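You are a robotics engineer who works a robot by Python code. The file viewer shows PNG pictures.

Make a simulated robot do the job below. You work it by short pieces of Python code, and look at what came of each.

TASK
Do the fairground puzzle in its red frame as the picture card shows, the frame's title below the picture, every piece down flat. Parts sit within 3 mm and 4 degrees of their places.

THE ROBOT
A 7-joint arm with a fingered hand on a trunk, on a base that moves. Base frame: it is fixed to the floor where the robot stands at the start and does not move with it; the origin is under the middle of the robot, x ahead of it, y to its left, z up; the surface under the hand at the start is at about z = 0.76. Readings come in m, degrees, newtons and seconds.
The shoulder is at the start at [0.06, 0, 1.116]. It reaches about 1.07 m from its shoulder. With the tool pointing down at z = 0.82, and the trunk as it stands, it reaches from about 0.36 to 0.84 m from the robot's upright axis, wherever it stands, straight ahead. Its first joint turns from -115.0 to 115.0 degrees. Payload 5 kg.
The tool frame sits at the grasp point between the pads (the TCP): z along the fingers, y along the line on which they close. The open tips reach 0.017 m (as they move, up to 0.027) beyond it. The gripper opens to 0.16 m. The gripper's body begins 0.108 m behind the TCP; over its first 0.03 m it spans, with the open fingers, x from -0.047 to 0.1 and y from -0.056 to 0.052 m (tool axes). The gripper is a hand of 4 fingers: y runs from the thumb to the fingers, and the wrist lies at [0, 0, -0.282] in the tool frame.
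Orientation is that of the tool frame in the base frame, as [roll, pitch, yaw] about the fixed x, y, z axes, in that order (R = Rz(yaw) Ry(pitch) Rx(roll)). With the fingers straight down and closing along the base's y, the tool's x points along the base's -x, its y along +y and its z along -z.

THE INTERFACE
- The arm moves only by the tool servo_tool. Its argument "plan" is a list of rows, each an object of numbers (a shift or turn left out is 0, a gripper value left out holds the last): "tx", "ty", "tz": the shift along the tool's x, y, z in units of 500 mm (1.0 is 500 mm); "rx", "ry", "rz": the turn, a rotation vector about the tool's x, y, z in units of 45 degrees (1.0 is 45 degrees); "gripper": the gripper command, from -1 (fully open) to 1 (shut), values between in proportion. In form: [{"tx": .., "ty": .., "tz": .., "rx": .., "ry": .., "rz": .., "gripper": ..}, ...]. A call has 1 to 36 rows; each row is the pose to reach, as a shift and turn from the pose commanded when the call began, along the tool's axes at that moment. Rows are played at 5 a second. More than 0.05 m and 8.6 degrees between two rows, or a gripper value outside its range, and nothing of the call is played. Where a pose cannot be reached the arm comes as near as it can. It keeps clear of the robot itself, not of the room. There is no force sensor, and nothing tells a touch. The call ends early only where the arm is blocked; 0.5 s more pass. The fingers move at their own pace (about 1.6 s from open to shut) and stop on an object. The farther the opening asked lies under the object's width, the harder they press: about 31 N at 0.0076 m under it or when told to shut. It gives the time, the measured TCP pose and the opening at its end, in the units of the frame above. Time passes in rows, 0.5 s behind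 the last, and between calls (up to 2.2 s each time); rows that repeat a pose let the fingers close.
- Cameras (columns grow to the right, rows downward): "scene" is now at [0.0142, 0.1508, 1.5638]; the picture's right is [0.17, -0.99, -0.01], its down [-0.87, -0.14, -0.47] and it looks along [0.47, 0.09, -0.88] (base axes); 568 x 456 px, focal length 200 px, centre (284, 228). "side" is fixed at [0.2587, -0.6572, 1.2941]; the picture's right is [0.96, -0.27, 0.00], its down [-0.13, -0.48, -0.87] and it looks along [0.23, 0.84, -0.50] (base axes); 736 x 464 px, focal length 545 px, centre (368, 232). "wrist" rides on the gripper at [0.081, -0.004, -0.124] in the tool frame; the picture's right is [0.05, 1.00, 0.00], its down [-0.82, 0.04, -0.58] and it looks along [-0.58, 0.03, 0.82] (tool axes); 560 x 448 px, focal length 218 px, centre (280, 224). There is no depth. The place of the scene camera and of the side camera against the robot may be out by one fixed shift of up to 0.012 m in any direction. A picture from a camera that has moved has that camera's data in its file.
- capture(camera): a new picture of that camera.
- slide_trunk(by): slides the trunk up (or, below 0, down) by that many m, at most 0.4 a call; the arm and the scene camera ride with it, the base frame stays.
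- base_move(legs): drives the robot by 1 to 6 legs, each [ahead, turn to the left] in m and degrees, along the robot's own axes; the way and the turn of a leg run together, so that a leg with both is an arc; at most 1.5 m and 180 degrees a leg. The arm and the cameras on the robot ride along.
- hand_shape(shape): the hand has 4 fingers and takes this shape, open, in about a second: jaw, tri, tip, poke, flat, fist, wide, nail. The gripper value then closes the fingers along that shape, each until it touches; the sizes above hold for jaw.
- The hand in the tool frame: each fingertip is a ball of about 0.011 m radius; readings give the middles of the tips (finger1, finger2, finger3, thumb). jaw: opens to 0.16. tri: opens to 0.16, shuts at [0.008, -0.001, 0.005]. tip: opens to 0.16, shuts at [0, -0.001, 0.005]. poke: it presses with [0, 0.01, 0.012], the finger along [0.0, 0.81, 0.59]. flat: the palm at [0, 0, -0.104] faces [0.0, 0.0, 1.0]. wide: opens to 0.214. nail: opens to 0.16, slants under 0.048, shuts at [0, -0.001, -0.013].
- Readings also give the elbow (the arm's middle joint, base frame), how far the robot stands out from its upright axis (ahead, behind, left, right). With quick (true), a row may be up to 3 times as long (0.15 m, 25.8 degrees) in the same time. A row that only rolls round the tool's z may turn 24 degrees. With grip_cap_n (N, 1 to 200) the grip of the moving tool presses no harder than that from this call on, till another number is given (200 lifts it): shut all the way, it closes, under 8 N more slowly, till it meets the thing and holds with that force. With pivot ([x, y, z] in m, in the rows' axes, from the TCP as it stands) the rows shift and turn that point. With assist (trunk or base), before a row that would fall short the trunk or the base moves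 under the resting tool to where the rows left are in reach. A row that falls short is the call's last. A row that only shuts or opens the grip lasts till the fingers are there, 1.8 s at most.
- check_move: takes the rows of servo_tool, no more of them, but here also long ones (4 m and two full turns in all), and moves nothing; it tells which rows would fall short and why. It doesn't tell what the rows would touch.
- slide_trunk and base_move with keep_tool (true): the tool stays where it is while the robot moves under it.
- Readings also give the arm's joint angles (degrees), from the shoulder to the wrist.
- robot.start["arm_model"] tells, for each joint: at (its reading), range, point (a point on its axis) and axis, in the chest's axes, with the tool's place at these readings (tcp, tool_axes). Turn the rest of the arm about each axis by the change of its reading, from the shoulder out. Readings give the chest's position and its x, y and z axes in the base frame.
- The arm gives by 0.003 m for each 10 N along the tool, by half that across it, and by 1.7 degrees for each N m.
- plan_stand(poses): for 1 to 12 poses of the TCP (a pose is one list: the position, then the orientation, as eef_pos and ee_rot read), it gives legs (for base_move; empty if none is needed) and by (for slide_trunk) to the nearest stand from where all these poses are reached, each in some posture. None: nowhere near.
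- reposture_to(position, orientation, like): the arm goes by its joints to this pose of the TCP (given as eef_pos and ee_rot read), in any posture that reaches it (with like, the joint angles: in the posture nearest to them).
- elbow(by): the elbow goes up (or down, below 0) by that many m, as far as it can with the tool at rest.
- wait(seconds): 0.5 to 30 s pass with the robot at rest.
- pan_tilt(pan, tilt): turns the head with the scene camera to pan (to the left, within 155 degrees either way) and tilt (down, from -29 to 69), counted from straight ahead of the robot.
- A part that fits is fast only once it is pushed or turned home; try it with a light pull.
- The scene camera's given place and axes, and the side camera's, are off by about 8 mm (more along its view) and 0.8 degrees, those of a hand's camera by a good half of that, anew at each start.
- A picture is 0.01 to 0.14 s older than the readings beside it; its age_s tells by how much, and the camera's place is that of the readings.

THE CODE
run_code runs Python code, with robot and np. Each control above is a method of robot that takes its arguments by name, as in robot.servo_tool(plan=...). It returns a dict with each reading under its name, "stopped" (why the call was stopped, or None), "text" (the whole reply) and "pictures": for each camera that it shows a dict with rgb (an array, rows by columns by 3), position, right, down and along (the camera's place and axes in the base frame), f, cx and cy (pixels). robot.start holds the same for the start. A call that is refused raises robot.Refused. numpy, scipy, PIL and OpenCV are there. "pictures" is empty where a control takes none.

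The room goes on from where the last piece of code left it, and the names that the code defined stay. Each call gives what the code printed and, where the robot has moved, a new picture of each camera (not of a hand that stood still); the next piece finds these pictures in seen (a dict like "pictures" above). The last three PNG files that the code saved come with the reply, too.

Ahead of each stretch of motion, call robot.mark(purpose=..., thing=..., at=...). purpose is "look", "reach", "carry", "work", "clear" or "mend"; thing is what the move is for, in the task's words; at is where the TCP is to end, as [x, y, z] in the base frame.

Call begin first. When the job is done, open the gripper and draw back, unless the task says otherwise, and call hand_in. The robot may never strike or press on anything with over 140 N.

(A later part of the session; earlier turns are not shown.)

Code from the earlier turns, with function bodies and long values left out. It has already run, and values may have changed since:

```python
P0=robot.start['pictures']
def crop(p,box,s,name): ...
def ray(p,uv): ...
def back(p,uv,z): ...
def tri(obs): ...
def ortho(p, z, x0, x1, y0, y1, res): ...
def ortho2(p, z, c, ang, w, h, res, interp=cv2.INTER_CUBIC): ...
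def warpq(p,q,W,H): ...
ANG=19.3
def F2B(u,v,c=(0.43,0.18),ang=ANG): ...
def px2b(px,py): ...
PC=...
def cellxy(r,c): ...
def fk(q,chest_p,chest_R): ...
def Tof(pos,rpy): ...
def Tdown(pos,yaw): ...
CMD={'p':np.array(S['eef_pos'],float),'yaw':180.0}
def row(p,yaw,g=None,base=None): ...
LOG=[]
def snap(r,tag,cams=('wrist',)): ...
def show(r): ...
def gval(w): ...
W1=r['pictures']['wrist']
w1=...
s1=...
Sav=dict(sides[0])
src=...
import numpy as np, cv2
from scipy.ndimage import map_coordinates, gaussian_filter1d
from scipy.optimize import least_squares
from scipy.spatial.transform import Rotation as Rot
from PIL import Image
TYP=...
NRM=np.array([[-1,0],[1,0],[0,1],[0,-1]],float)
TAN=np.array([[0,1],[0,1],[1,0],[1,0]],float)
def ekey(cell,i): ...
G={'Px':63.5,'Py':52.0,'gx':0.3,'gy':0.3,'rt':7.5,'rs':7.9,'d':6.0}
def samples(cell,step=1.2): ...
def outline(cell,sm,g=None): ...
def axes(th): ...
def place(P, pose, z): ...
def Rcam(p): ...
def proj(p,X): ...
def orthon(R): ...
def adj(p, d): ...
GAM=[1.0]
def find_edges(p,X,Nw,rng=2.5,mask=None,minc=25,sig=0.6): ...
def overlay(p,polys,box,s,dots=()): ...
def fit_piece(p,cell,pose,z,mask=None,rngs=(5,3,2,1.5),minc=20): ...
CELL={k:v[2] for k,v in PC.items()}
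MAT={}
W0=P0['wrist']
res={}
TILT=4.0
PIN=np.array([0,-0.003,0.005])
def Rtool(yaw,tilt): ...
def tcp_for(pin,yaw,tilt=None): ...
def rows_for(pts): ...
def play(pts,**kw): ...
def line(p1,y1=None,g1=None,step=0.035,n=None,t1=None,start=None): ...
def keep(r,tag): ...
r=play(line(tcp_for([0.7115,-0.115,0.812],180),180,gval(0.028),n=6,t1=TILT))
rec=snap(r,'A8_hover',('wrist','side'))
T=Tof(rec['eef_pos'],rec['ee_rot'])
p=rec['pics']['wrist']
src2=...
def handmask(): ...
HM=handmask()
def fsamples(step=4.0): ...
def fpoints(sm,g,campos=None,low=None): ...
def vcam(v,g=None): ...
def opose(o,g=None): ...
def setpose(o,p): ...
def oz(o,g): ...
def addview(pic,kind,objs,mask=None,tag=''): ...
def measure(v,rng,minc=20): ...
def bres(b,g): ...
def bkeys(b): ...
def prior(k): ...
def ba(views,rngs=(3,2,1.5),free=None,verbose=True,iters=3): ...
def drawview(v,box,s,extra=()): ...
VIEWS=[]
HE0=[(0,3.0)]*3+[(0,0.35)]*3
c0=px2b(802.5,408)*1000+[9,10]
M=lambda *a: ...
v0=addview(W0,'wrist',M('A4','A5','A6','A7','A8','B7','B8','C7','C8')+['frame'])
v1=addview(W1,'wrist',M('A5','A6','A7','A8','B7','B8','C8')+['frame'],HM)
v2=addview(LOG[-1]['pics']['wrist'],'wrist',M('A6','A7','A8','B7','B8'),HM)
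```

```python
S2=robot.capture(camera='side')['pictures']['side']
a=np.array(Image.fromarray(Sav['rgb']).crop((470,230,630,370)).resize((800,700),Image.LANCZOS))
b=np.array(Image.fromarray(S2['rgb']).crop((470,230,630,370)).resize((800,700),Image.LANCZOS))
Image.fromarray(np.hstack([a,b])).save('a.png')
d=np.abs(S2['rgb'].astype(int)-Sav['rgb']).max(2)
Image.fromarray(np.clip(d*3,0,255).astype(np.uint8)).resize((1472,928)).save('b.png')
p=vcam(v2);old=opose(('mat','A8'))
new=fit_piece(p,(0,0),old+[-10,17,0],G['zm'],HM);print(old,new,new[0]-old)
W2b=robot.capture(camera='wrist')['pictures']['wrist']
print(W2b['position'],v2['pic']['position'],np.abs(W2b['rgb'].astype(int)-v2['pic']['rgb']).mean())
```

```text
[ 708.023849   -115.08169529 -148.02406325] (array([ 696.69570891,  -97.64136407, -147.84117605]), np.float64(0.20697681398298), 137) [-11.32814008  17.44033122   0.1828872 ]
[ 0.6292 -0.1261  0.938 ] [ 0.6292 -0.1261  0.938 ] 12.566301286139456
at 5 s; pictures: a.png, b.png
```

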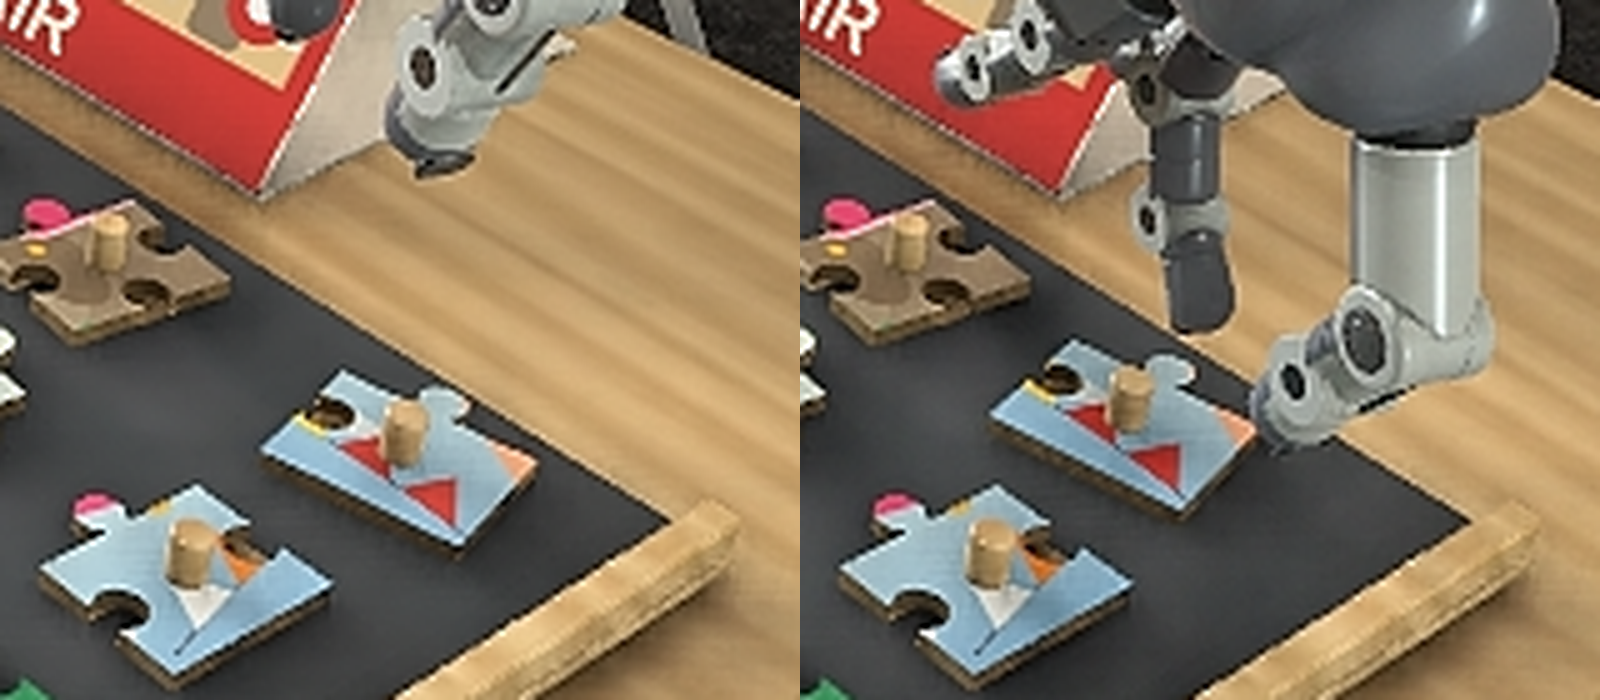

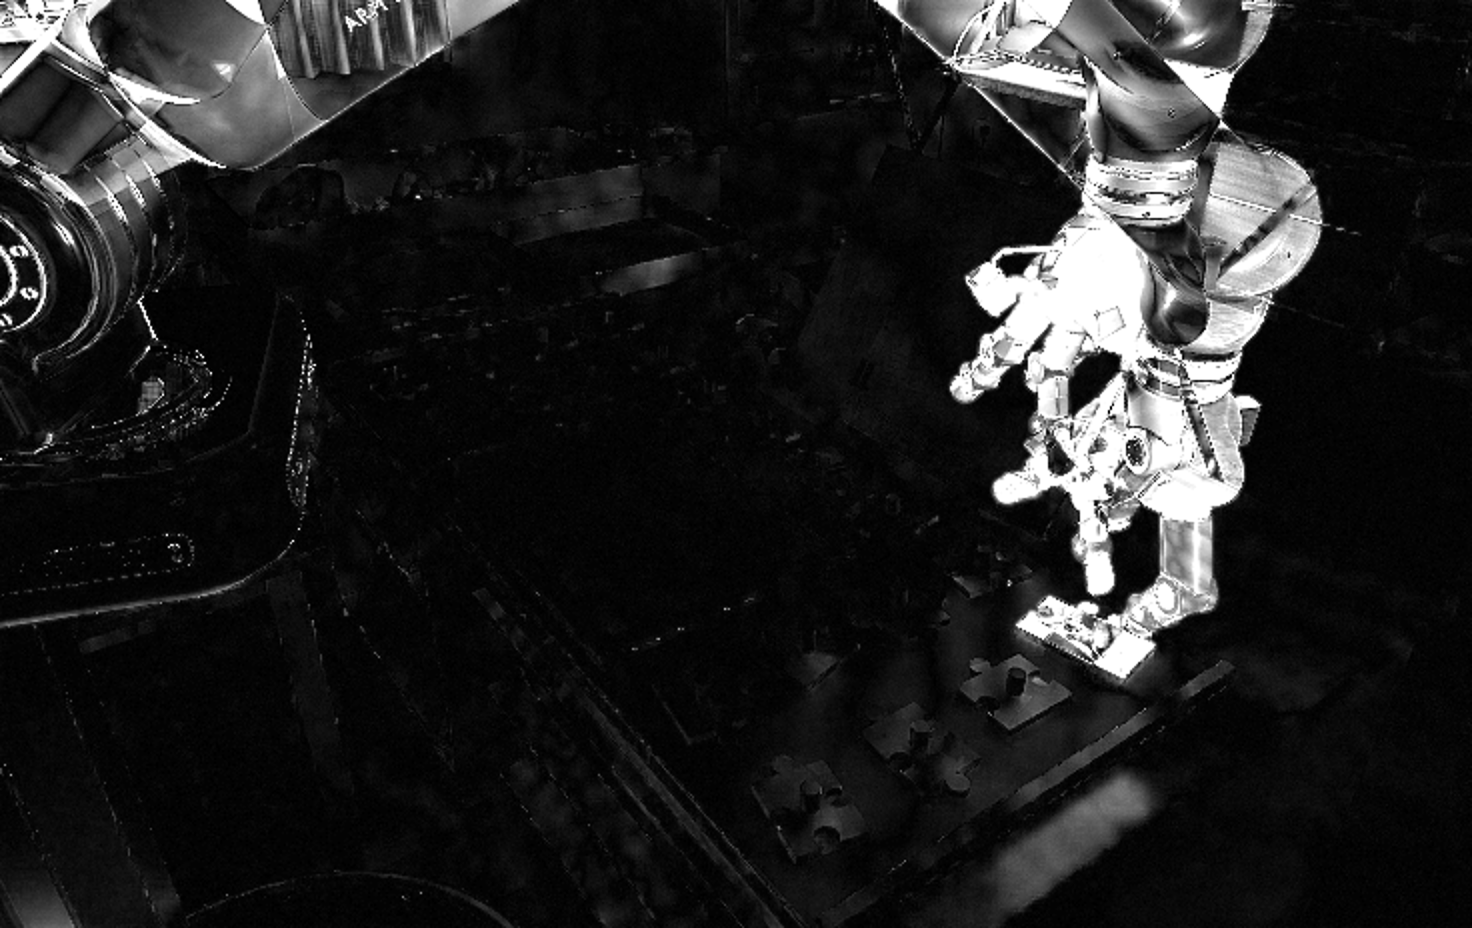

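```python
CELL['A8o']=(0,0);setpose(('mat','A8o'),old);setpose(('mat','A8'),new[0])
for v in(v0,v1): v['objs']=[('mat','A8o') if o==('mat','A8') else o for o in v['objs']]
Gs=dict(G)
for gam in(1.0,1.6,2.2):
    GAM[0]=gam;G.update(Gs)
    bl,sd=ba(VIEWS,(2,1.5),free=lambda k:k not in('Fw','Fh','wb'),verbose=False)
    print(gam,np.median(abs(np.concatenate([b['r'] for b in bl]))).round(3),{k:round(float(G[k]),2) for k in ['Px','Py','gx','gy','rt','rs','d','zm','zf','zb',('bias','wrist'),('bf','wrist')]+[('he',j) for j in range(6)]})
rec=LOG[-1];T=Tof(rec['eef_pos'],rec['ee_rot']);p=vcam(v2)
pol=[]
for f,rad in zip(rec['fingertips'],(0.01,0.01,0.01,0.012)):
    c=(T@np.r_[f,1])[:3];d=c-p['position'];d/=np.linalg.norm(d);a=np.cross(d,[0,0,1.]);a/=np.linalg.norm(a);b=np.cross(d,a)
    t=np.linspace(0,2*np.pi,60)[:,None];pol.append((c+rad*(a*np.cos(t)+b*np.sin(t)),(255,255,0)))
Image.fromarray(drawview(v2,(200,115,360,255),8,pol)).save('a.png')
Image.fromarray(np.hstack([v2['pic']['rgb'],W2b['rgb']])).save('b.png')
```

```text
1.0 0.088 {'Px': 64.13, 'Py': 52.05, 'gx': 0.5, 'gy': 0.46, 'rt': 7.3, 'rs': 8.28, 'd': 6.75, 'zm': 768.93, 'zf': 775.12, 'zb': 767.68, ('bias', 'wrist'): 0.44, ('bf', 'wrist'): 0.17, ('he', 0): -0.14, ('he', 1): -0.14, ('he', 2): 0.19, ('he', 3): 0.44, ('he', 4): -0.1, ('he', 5): 0.06}
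1.6 0.082 {'Px': 64.14, 'Py': 52.06, 'gx': 0.49, 'gy': 0.46, 'rt': 7.29, 'rs': 8.25, 'd': 6.78, 'zm': 768.76, 'zf': 774.71, 'zb': 750.01, ('bias', 'wrist'): 0.31, ('bf', 'wrist'): 0.09, ('he', 0): -0.13, ('he', 1): -0.15, ('he', 2): 0.2, ('he', 3): 0.47, ('he', 4): -0.11, ('he', 5): 0.05}
2.2 0.078 {'Px': 64.14, 'Py': 52.05, 'gx': 0.48, 'gy': 0.45, 'rt': 7.29, 'rs': 8.24, 'd': 6.79, 'zm': 768.67, 'zf': 774.22, 'zb': 777.52, ('bias', 'wrist'): 0.2, ('bf', 'wrist'): 0.08, ('he', 0): -0.1, ('he', 1): -0.16, ('he', 2): 0.23, ('he', 3): 0.48, ('he', 4): -0.12, ('he', 5): 0.05}
at 5 s; pictures: a.png, b.png
```

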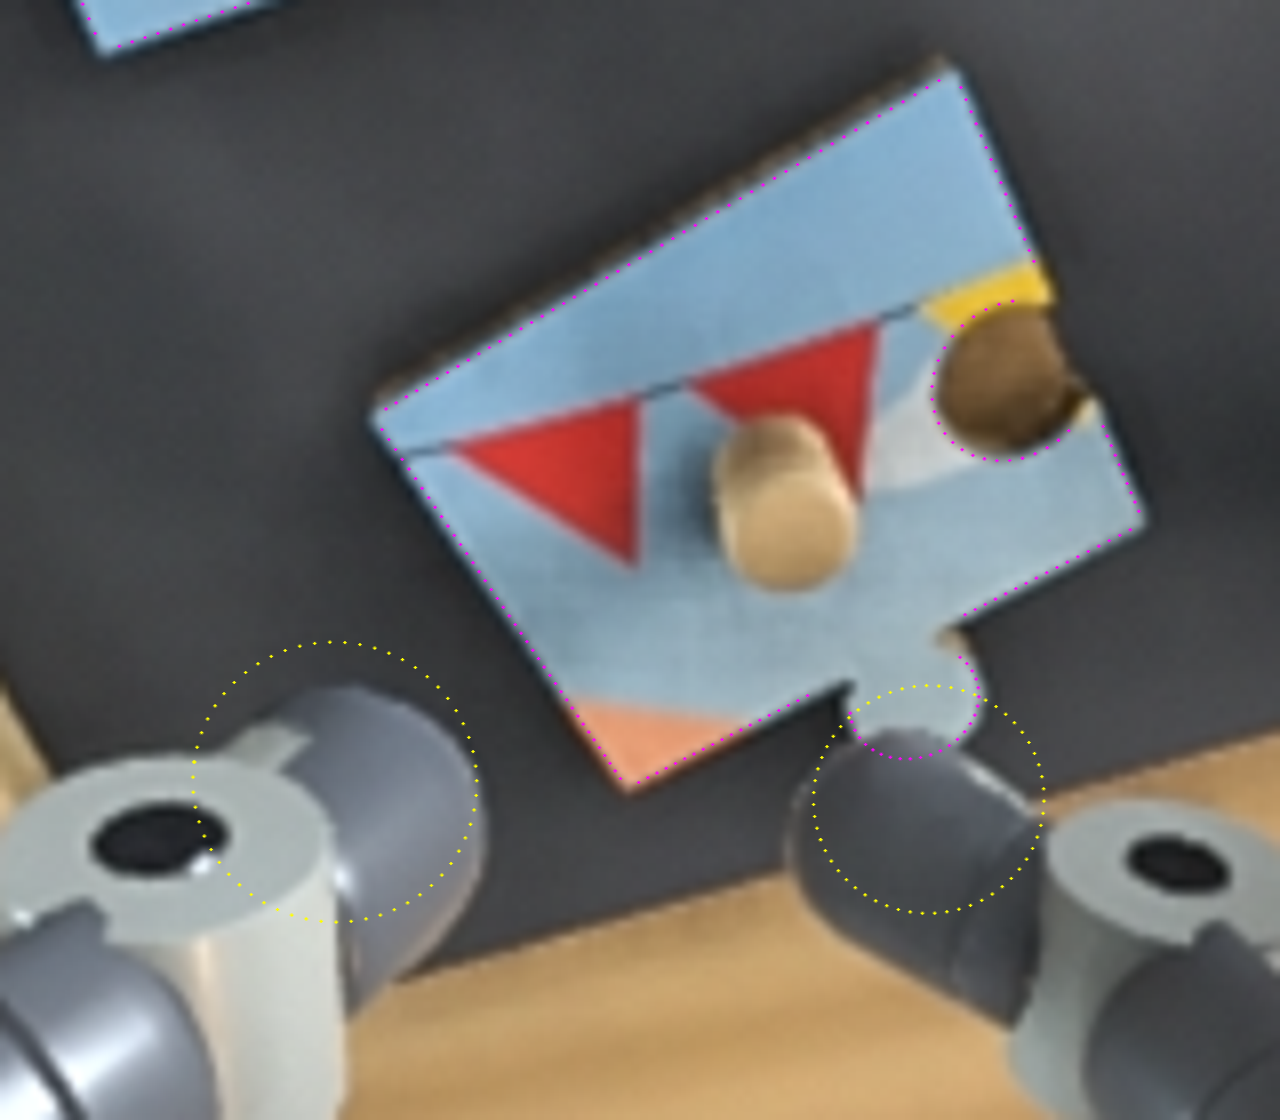

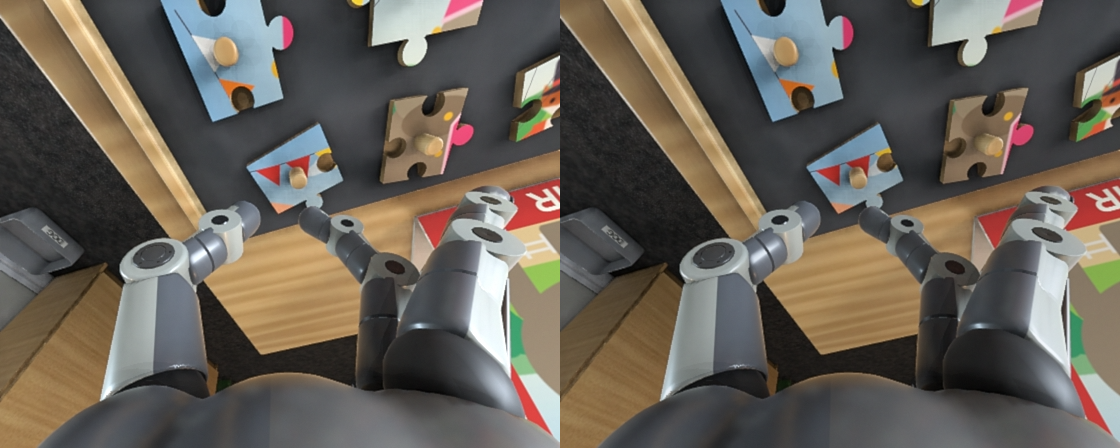

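```python
MR=orthon(np.mean([Rcam(rec['pics']['wrist'])@Tof(rec['eef_pos'],rec['ee_rot'])[:3,:3] for rec in LOG],0));MP=np.array([0.081,-0.0045,-0.1237])
print(MR.round(4))
def toolcam(pic,d=None):
    q=dict(pic);q['position']=MP.copy();q['right'],q['down'],q['along']=MR
    return adj(q,[G[('he',j)] for j in range(6)] if d is None else d)
def ballring(p,c,rad,angs):
    d=c-p['position'];L=np.linalg.norm(d);d=d/L
    a=p['right']-d*(d@p['right']);a/=np.linalg.norm(a);b=np.cross(d,a)
    t=np.radians(angs)[:,None];N=a*np.cos(t)-b*np.sin(t)   # 0=right, 90=up
    return c+rad*(N*np.sqrt(1-(rad/L)**2)-d*rad/L),N
d0=[0.7,-4,0]+[G[('he',j)] for j in(3,4,5)]
ims=[]
for rec in LOG:
    p=toolcam(rec['pics']['wrist'],d0);rowi=[]
    for i,rad in((3,0.012),(1,0.0105),(0,0.0105)):
        c=np.array(rec['fingertips'][i]);u=proj(p,c).round().astype(int)
        rowi.append(overlay(p,[(ballring(p,c,rad,np.arange(0,360,8))[0],(255,255,0))],(u[0]-28,u[1]-28,u[0]+28,u[1]+28),6))
    ims.append(np.vstack(rowi))
Image.fromarray(np.hstack(ims)).save('a.png')
```

```text
[[ 0.0515  0.9987  0.    ]
 [-0.8156  0.0421 -0.5771]
 [-0.5763  0.0297  0.8167]]
at 5 s; pictures: a.png
```

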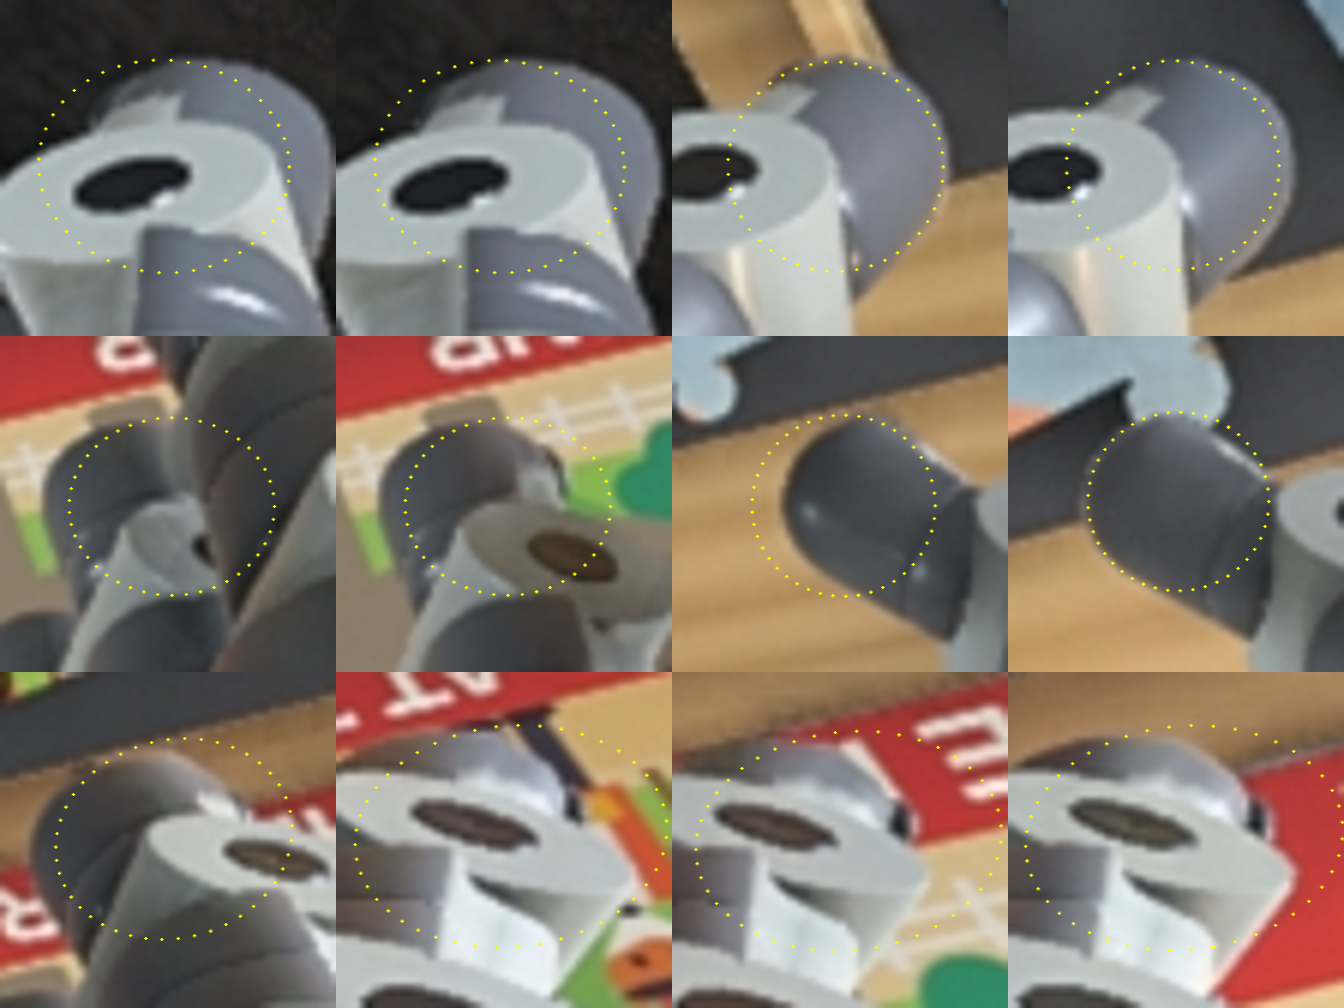

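```python
def edges2d(img,uv,n,rng,sig=0.6):
    ds=np.arange(-rng-1.5,rng+1.51,0.125);q=(uv[:,None,:]+n[:,None,:]*ds[None,:,None]-0.5).astype(np.float32)
    prof=cv2.remap(img.astype(np.float32),q[...,0],q[...,1],cv2.INTER_CUBIC)
    mag=np.linalg.norm(gaussian_filter1d(prof,sig/0.125,axis=1,order=1,mode='nearest'),axis=2)/0.125
    k=np.where(np.abs(ds)[None]<=rng,mag,-1).argmax(1)
    return uv+n*ds[k][:,None],mag[np.arange(len(k)),k]
items=[(0,3,np.arange(-20,110,5)),(1,3,np.arange(-20,110,5)),(2,3,np.arange(-40,110,5)),(3,3,np.arange(-40,110,5)),(0,1,np.arange(100,200,5)),(1,1,np.arange(80,200,5)),(3,1,np.arange(90,240,5)),(0,0,np.arange(80,200,5)),(1,0,np.arange(80,130,5)),(2,0,np.arange(80,130,5)),(3,0,np.arange(80,130,5))]
x=np.array([0.3,-4,-5.5,12,10.5]);hr=[G[('he',j)] for j in(3,4,5)]
def ringuv(x,it):
    rec=LOG[it[0]];p=toolcam(rec['pics']['wrist'],list(x[:3])+hr)
    X,N=ballring(p,np.array(rec['fingertips'][it[1]]),(x[3] if it[1]==3 else x[4])/1000,it[2]);uv=proj(p,X);n=proj(p,X+N*1e-4)-uv
    return uv,n/np.linalg.norm(n,axis=1)[:,None]
for rng in(3,2,2):
    E=[]
    for it in items:
        uv,n=ringuv(x,it);E.append((edges2d(LOG[it[0]]['pics']['wrist']['rgb'],uv,n,rng)[0],n))
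    f=lambda x:np.concatenate([((ringuv(x,it)[0]-e)*n).sum(1) for it,(e,n) in zip(items,E)])
    s=least_squares(f,x,loss='cauchy',f_scale=0.5);x=s.x;print(x.round(2),np.median(abs(s.fun)))
ims=[]
for rec in LOG:
    p=toolcam(rec['pics']['wrist'],list(x[:3])+hr);rowi=[]
    for i,rad in((3,x[3]),(1,x[4]),(0,x[4])):
        c=np.array(rec['fingertips'][i]);u=proj(p,c).round().astype(int)
        rowi.append(overlay(p,[(ballring(p,c,rad/1000,np.arange(0,360,8))[0],(255,255,0))],(u[0]-28,u[1]-28,u[0]+28,u[1]+28),6))
    ims.append(np.vstack(rowi))
Image.fromarray(np.hstack(ims)).save('a.png');xf=x
```

```text
[ 0.39 -3.86 -6.51 12.81 10.8 ] 0.46124780542152194
[ 0.47 -3.75 -6.84 12.73 10.66] 0.4068415044644383
[ 0.51 -3.73 -6.97 12.73 10.62] 0.4068854964644071
at 5 s; pictures: a.png
```

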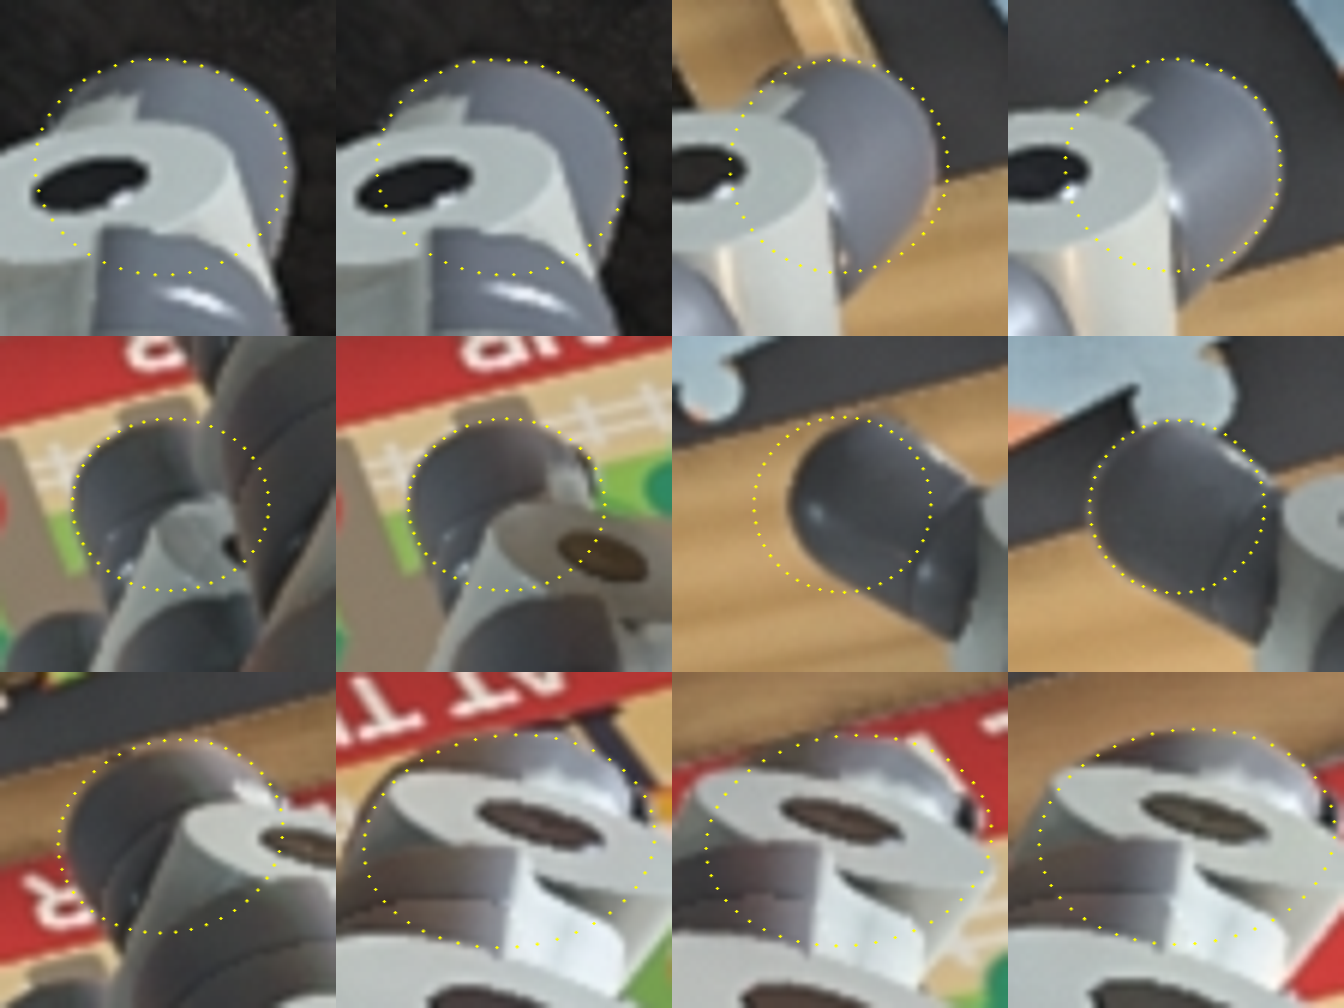

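```python
HE0=[(0.5,0.6),(-3.7,0.6),(-6.8,1.0)]+[(0,0.35)]*3
dW=np.array([0.5-G[('he',0)],-3.7-G[('he',1)],-6.8-G[('he',2)]])@Rcam(W1);print(dW)
for j in range(3):G[('he',j)]=HE0[j][0]
for k in MAT: setpose(('mat',k),opose(('mat',k))+[dW[0],dW[1],0])
setpose(('mat','A8o'),opose(('mat','A8o'))+[dW[0],dW[1],0])
G['Fx']+=dW[0];G['Fy']+=dW[1];G['zm']+=dW[2];G['zf']=G['zm']+5.5;G['zb']=G['zf']-6
GAM[0]=2.2
bl,sd=ba(VIEWS,(3,2,1.5),free=lambda k:k not in('Fw','Fh','wb','zb'))
# side camera from the known pieces
known=['A4','A5','A6','A7','A8o','B7','B8','C7','C8']
vs=addview(Sav,'side',M(*known))
Xk=[];uvk=[]
for k,idx in(('A8o',0),('B8',5),('B7',10),('A7',15)):
    cs=place(np.array([[a*31.6,b*25.6] for a in(-1,1) for b in(-1,1)]),opose(('mat',k)),G['zm'])
    for j in range(4):
        q=back(vcam(v1),w1[idx+j],G['zm']/1000);Xk.append(cs[np.argmin(np.linalg.norm(cs-q,axis=1))]);uvk.append(s1[idx+j])
Xk=np.array(Xk);uvk=np.array(uvk)
s=least_squares(lambda d:np.r_[(proj(adj(Sav,d),Xk)-uvk).ravel()/0.5,d[:3]/8,d[3:]/0.8],np.zeros(6));print(s.x.round(2),abs(s.fun).mean())
for j in range(6):G[('c',vs['id'],j)]=s.x[j]
bl,sd=ba([vs],(3,2),free=lambda k:k[0]=='c' or k==('bias','side'))
p=vcam(vs)
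for k in MAT:
    if k in known or k=='A8':continue
    best=None
    for dx in(-6,0,6):
      for dy in(-6,0,6):
        c=fit_piece(p,CELL[k],opose(('mat',k))+[dx,dy,0],G['zm'],rngs=(3,2,1.5,1.2))
        if best is None or c[2]>best[2]:best=c
    print(k,(best[0]-opose(('mat',k))).round(1),best[1:]);setpose(('mat',k),best[0]);vs['objs'].append(('mat',k))
vs['objs'].append('frame')
Image.fromarray(drawview(vs,(170,140,600,440),3.5)).save('a.png')
```

```text
[-6.97707032  0.22821031  3.6837215 ]
med res 0.08
{('he', 0): (np.float64(0.47), np.float64(0.6)), ('he', 1): (np.float64(-3.87), np.float64(0.59)), ('he', 2): (np.float64(-6.15), np.float64(0.96)), ('he', 3): (np.float64(0.48), np.float64(0.09)), ('he', 4): (np.float64(-0.15), np.float64(0.17)), ('he', 5): (np.float64(0.09), np.float64(0.24)), 'Px': (np.float64(64.31), np.float64(0.24)), 'Py': (np.float64(52.19), np.float64(0.21)), 'gx': (np.float64(0.47), np.float64(0.07)), 'gy': (np.float64(0.45), np.float64(0.07)), 'rt': (np.float64(7.31), np.float64(0.05)), 'rs': (np.float64(8.26), np.float64(0.06)), 'd': (np.float64(6.81), np.float64(0.06)), 'zm': (np.float64(770.93), np.float64(1.24)), ('bias', 'wrist'): (np.float64(0.2), np.float64(0.03)), 'Fx': (np.float64(397.53), np.float64(1.72)), 'Fy': (np.float64(169.77), np.float64(1.34)), 'Ft': (np.float64(19.54), np.float64(0.29)), 'wl': (np.float64(18.0), np.float64(20.0)), 'wt': (np.float64(14.75), np.float64(0.44)), 'zf': (np.float64(776.65), np.float64(1.57)), ('bf', 'wrist'): (np.float64(-0.28), np.float64(0.17))}
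[11.11 -4.2  -0.3  -0.36 -0.15  0.29] 0.45837039161993837
med res 0.091
{('bias', 'side'): (np.float64(0.1), np.float64(0.01))}
A1 [0.9 5.4 2.6] (np.float64(0.1933844878099063), 177)
A2 [-2.1 -0.1  2.1] (np.float64(0.18171358568274393), 173)
A3 [-3.1  0.3 -2.6] (np.float64(0.15649290154496504), 205)
B1 [-6.9  2.1  5.2] (np.float64(0.17916898925061592), 178)
B2 [-2.5  2.5  0.6] (np.float64(0.1375875002508013), 199)
C1 [-6.6  1.   2.1] (np.float64(0.13139215294604287), 199)
C2 [-4.4 -0.8 -1.9] (np.float64(0.17442150996065925), 171)
D1 [-5.6 -1.9  2.4] (np.float64(0.15857106883168798), 206)
D2 [-4.6 -1.3  1.8] (np.float64(0.15693562309160347), 184)
D7 [-1.5 -3.8  0.6] (np.float64(0.0998533026046491), 183)
D8 [ 0.8 -5.3 -1.6] (np.float64(0.10969044515252943), 202)
at 5 s; pictures: a.png
```

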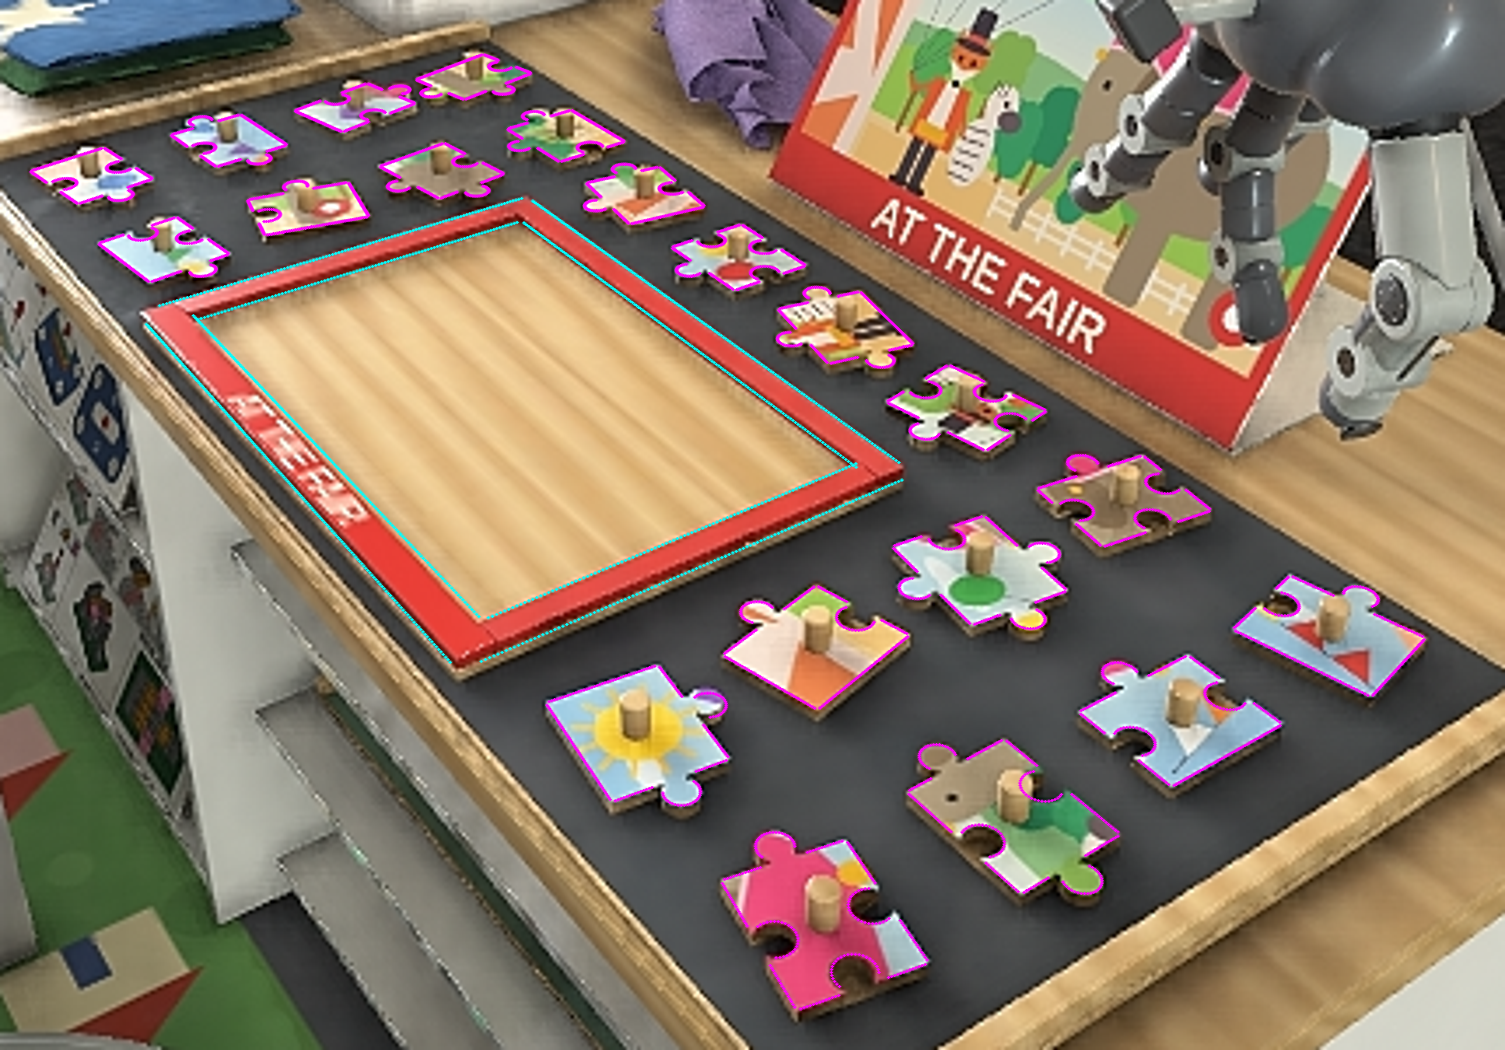

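```python
vs2=addview(S2,'side',M('A8','A7','B8','B7','C7','C8','D7','D8','A6','A5','A4','A3','C2','D2')+['frame'])
for j in range(6):G[('c',vs2['id'],j)]=G[('c',vs['id'],j)]
bl,sd=ba(VIEWS,(2.5,2,1.5,1.5))
for v in VIEWS: print([round(float(G[('c',v['id'],j)]),2) for j in range(6)])
print({k:round(float(G[k]),2) for k in G if isinstance(k,tuple) and k[0] in('v','h')})
print(opose(('mat','A8')))
# knob tops
ps=vcam(vs);p1=vcam(v1)
for k,i in(('A8o',4),('B8',9),('B7',14),('A7',19)):
    X=tri([(p1,w1[i]),(ps,s1[i])])*1000;o=opose(('mat',k));print(k,(axes(o[2])@(X-[o[0],o[1],0])).round(2),round(X[2]-G['zm'],2))
def circ(c,z,r):
    t=np.linspace(0,2*np.pi,40);return np.stack([c[0]+r*np.cos(t),c[1]+r*np.sin(t),z+0*t],1)/1000
ex=[]
for k in('A8','A7','B8','C8','D8'):
    o=opose(('mat',k));c=CELL[k]
    ex+=[(circ(o,G['zm']+16,6),(0,255,0)),(circ(o,G['zm'],6),(0,255,0)),(place(outline(c,samples(c))[0],o,G['zm']-6),(255,255,0))]
Image.fromarray(drawview(v2,(190,20,480,220),5,ex)).save('a.png')
rec=LOG[-1];T=Tof(rec['eef_pos'],rec['ee_rot'])
for f,rad in zip(rec['fingertips'],(0.0105,0.0105,0.0105,0.0125)): ex.append((ballring(vcam(vs2),(T@np.r_[f,1])[:3],rad,np.arange(0,360,10))[0],(255,0,0)))
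Image.fromarray(drawview(vs2,(420,230,620,410),7,ex)).save('b.png')
```

```text
med res 0.083
{('he', 0): (np.float64(0.49), np.float64(0.59)), ('he', 1): (np.float64(-3.77), np.float64(0.59)), ('he', 2): (np.float64(-6.82), np.float64(0.98)), ('he', 3): (np.float64(0.48), np.float64(0.09)), ('he', 4): (np.float64(-0.21), np.float64(0.14)), ('he', 5): (np.float64(0.12), np.float64(0.19)), 'Px': (np.float64(64.01), np.float64(0.22)), 'Py': (np.float64(52.08), np.float64(0.19)), 'gx': (np.float64(0.44), np.float64(0.05)), 'gy': (np.float64(0.49), np.float64(0.05)), 'rt': (np.float64(7.26), np.float64(0.04)), 'rs': (np.float64(8.21), np.float64(0.05)), 'd': (np.float64(6.77), np.float64(0.04)), 'zm': (np.float64(772.4), np.float64(1.3)), ('bias', 'wrist'): (np.float64(0.21), np.float64(0.03)), 'Fx': (np.float64(394.61), np.float64(1.53)), 'Fy': (np.float64(175.92), np.float64(1.38)), 'Ft': (np.float64(19.47), np.float64(0.23)), 'Fw': (np.float64(334.02), np.float64(1.36)), 'Fh': (np.float64(210.8), np.float64(0.76)), 'wl': (np.float64(4.41), np.float64(0.98)), 'wt': (np.float64(14.7), np.float64(0.46)), 'wb': (np.float64(22.0), np.float64(20.0)), 'zf': (np.float64(776.94), np.float64(1.42)), 'zb': (np.float64(770.69), np.float64(1.45)), ('bf', 'wrist'): (np.float64(-0.36), np.float64(0.15)), ('bias', 'side'): (np.float64(0.11), np.float64(0.02)), ('bf', 'side'): (np.float64(0.15), np.float64(0.19))}
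[-0.03, -0.24, 0.17, 0.05, -0.03, -0.08]
[-0.03, 0.02, -0.43, 0.05, -0.04, -0.03]
[0.05, 0.15, 0.25, -0.06, 0.04, 0.11]
[8.38, -5.09, 0.02, -0.44, -0.02, -0.08]
[8.42, -5.14, 0.0, -0.44, -0.02, -0.07]
{('v', 0, 0): -4.13, ('h', 0, 0): 1.57, ('v', 0, 1): -2.53, ('h', 0, 1): 2.71, ('v', 0, 2): 0.98, ('h', 0, 2): 0.92, ('v', 0, 3): -0.63, ('h', 0, 3): 0.76, ('h', 0, 4): 2.89, ('v', 1, 0): -0.7, ('h', 1, 0): 0.49, ('v', 1, 1): 1.12, ('h', 1, 1): 0.71, ('v', 1, 2): -0.12, ('h', 1, 2): -4.15, ('v', 1, 3): -1.32, ('h', 1, 3): 0.99, ('h', 1, 4): -0.11, ('v', 2, 0): -4.18, ('h', 2, 0): 0.04, ('v', 2, 1): 2.22, ('h', 2, 1): -0.77, ('v', 2, 2): 3.07, ('h', 2, 2): 3.62, ('v', 2, 3): 1.95, ('h', 2, 3): 2.2, ('h', 2, 4): 0.15, ('v', 3, 0): -1.44, ('v', 3, 1): -2.34, ('v', 3, 2): -3.46, ('v', 3, 3): 3.64}
[ 690.17708427  -97.97073041 -148.10878863]
A8o [0.16 0.87] 15.59
B8 [ 0.34 -0.52] 15.44
B7 [-0.59  0.46] 15.52
A7 [0.29 0.43] 15.17
at 5 s; pictures: a.png, b.png
```

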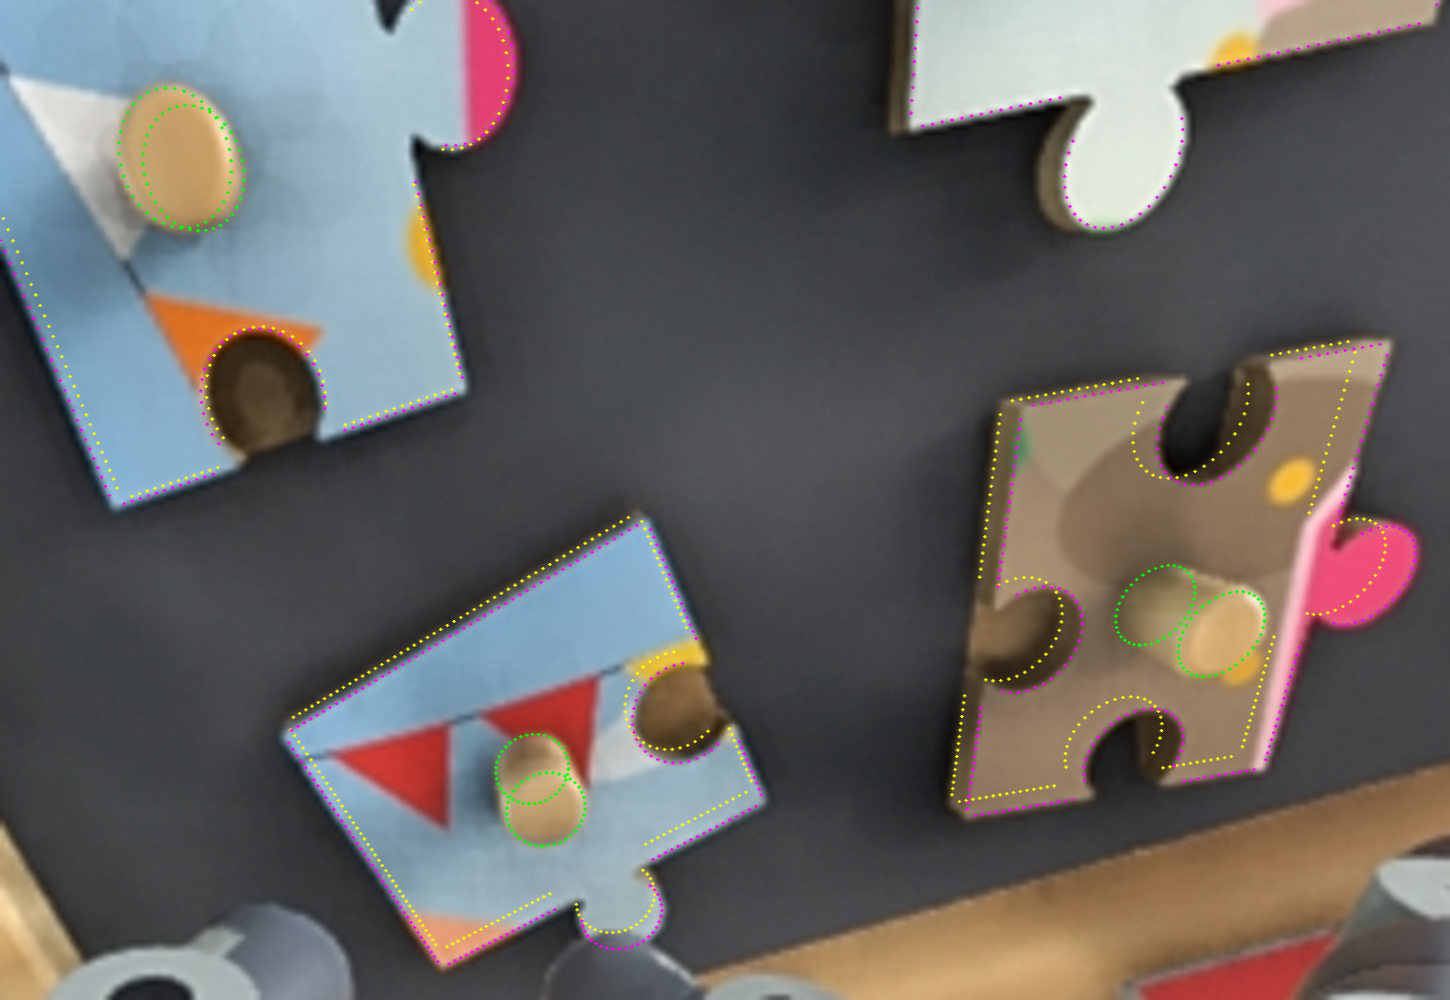

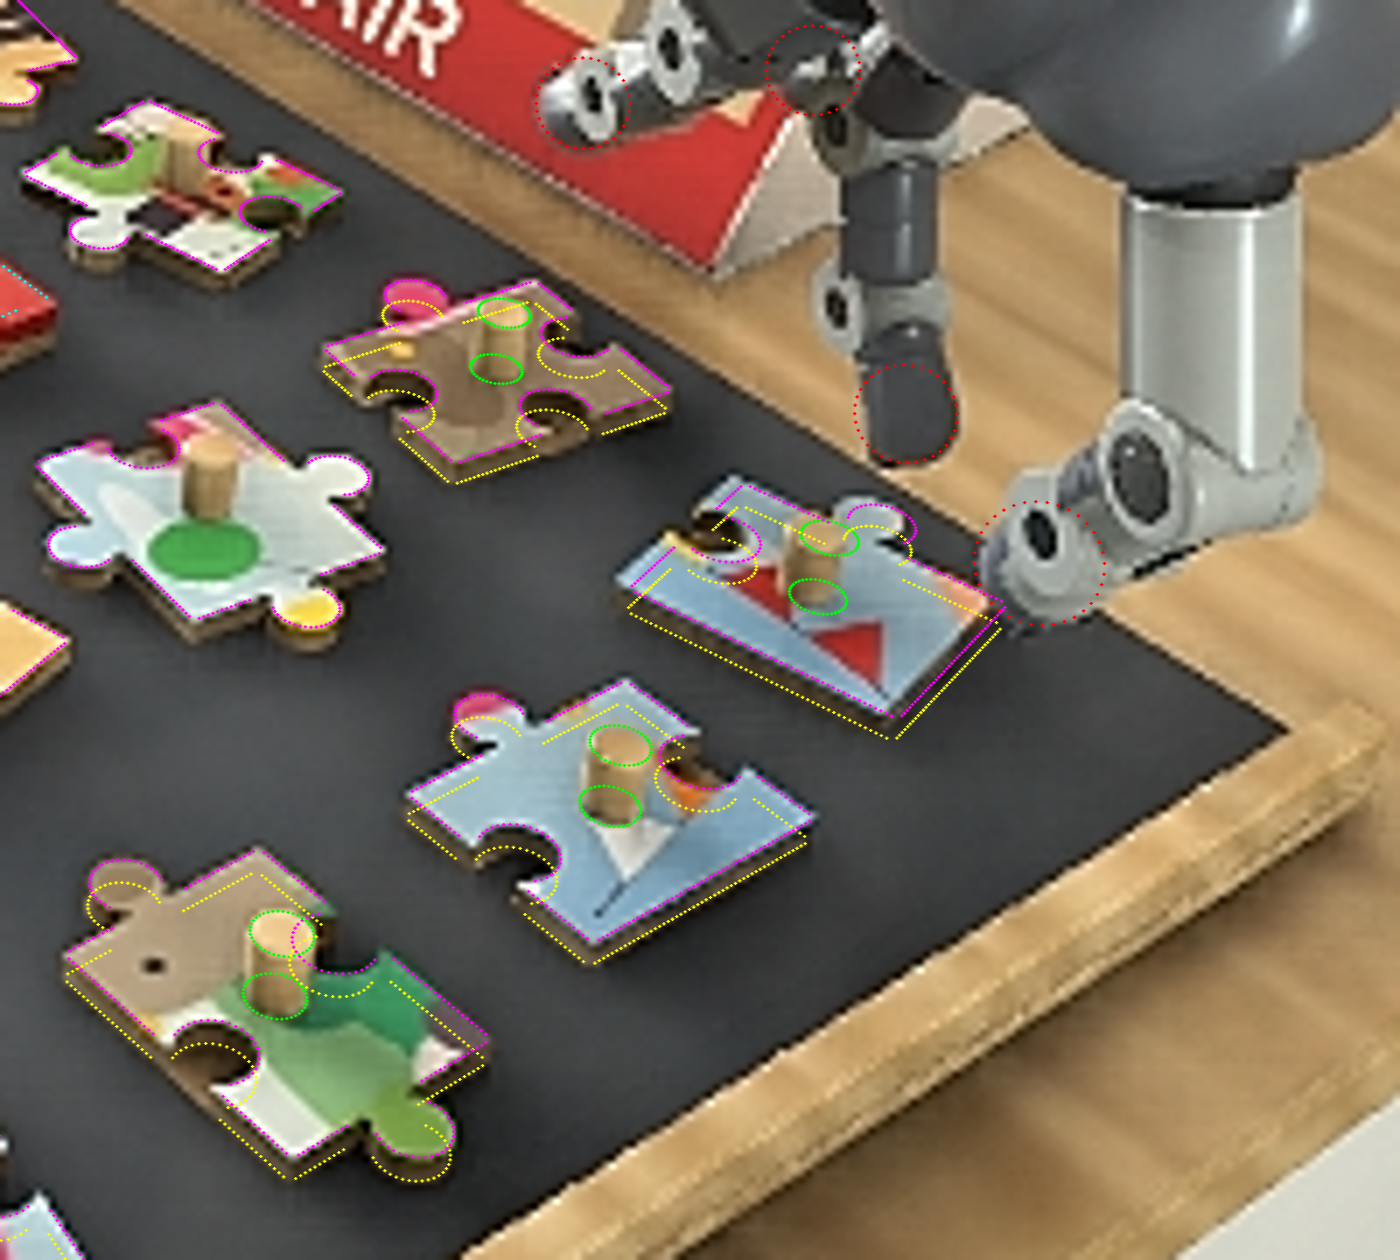

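```python
CELL['A8m']=(0,0);setpose(('mat','A8m'),opose(('mat','A8')))
v2['objs']=[('mat','A8m') if o==('mat','A8') else o for o in v2['objs']]
W2c=robot.capture(camera='wrist')['pictures']['wrist']
v3=addview(W2c,'wrist',M('A6','A7','A8','B7','B8'),HM)
for j in range(6):G[('c',v3['id'],j)]=G[('c',v2['id'],j)]
for q in (W2b,W2c): print(fit_piece(adj(q,[G[('he',j)]+G[('c',v3['id'],j)] for j in range(6)]),(0,0),opose(('mat','A8'))+[-2,3,0],G['zm'],HM))
setpose(('mat','A8'),fit_piece(vcam(v3),(0,0),opose(('mat','A8'))+[-2,3,0],G['zm'],HM)[0])
print(fit_piece(vcam(vs2),(0,0),opose(('mat','A8')),G['zm']))
c=np.array([G['Fx'],G['Fy'],0])+axes(G['Ft'])[0]*6.0
G.update(Fx=c[0],Fy=c[1],Fw=322.,wl=15.,wt=15.,Fh=210.)
G[('bf','wrist')]=G[('bf','side')]=0
bl,sd=ba(VIEWS,(2,1.5,1.5),free=lambda k:k not in('wl','wt','wb',('bf','wrist'),('bf','side')))
print(opose(('mat','A8')))
Image.fromarray(drawview(vs,(200,185,440,340),6)).save('a.png')
Image.fromarray(drawview(v0,(350,0,560,130),6)).save('b.png')
```

```text
(array([ 690.06441336,  -97.94302031, -148.03576414]), np.float64(0.16149510447672935), 160)
(array([ 690.0655752 ,  -97.94253175, -148.03632464]), np.float64(0.1597589797037161), 160)
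(array([ 688.4909081 ,  -95.09166318, -148.63382972]), np.float64(0.14991372627389976), 204)
med res 0.081
{('he', 0): (np.float64(0.48), np.float64(0.59)), ('he', 1): (np.float64(-3.77), np.float64(0.59)), ('he', 2): (np.float64(-6.8), np.float64(0.98)), ('he', 3): (np.float64(0.49), np.float64(0.07)), ('he', 4): (np.float64(-0.18), np.float64(0.13)), ('he', 5): (np.float64(0.14), np.float64(0.18)), 'Px': (np.float64(64.11), np.float64(0.19)), 'Py': (np.float64(52.16), np.float64(0.16)), 'gx': (np.float64(0.43), np.float64(0.05)), 'gy': (np.float64(0.48), np.float64(0.05)), 'rt': (np.float64(7.29), np.float64(0.04)), 'rs': (np.float64(8.23), np.float64(0.04)), 'd': (np.float64(6.77), np.float64(0.04)), 'zm': (np.float64(771.98), np.float64(1.16)), ('bias', 'wrist'): (np.float64(0.2), np.float64(0.03)), 'Fx': (np.float64(395.6), np.float64(1.44)), 'Fy': (np.float64(170.16), np.float64(1.3)), 'Ft': (np.float64(19.5), np.float64(0.22)), 'Fw': (np.float64(323.45), np.float64(0.99)), 'Fh': (np.float64(210.6), np.float64(0.63)), 'zf': (np.float64(777.57), np.float64(1.16)), 'zb': (np.float64(770.69), np.float64(1.2)), ('bias', 'side'): (np.float64(0.11), np.float64(0.01))}
[ 690.17643431  -97.92145287 -148.09003821]
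at 5 s; pictures: a.png, b.png
```

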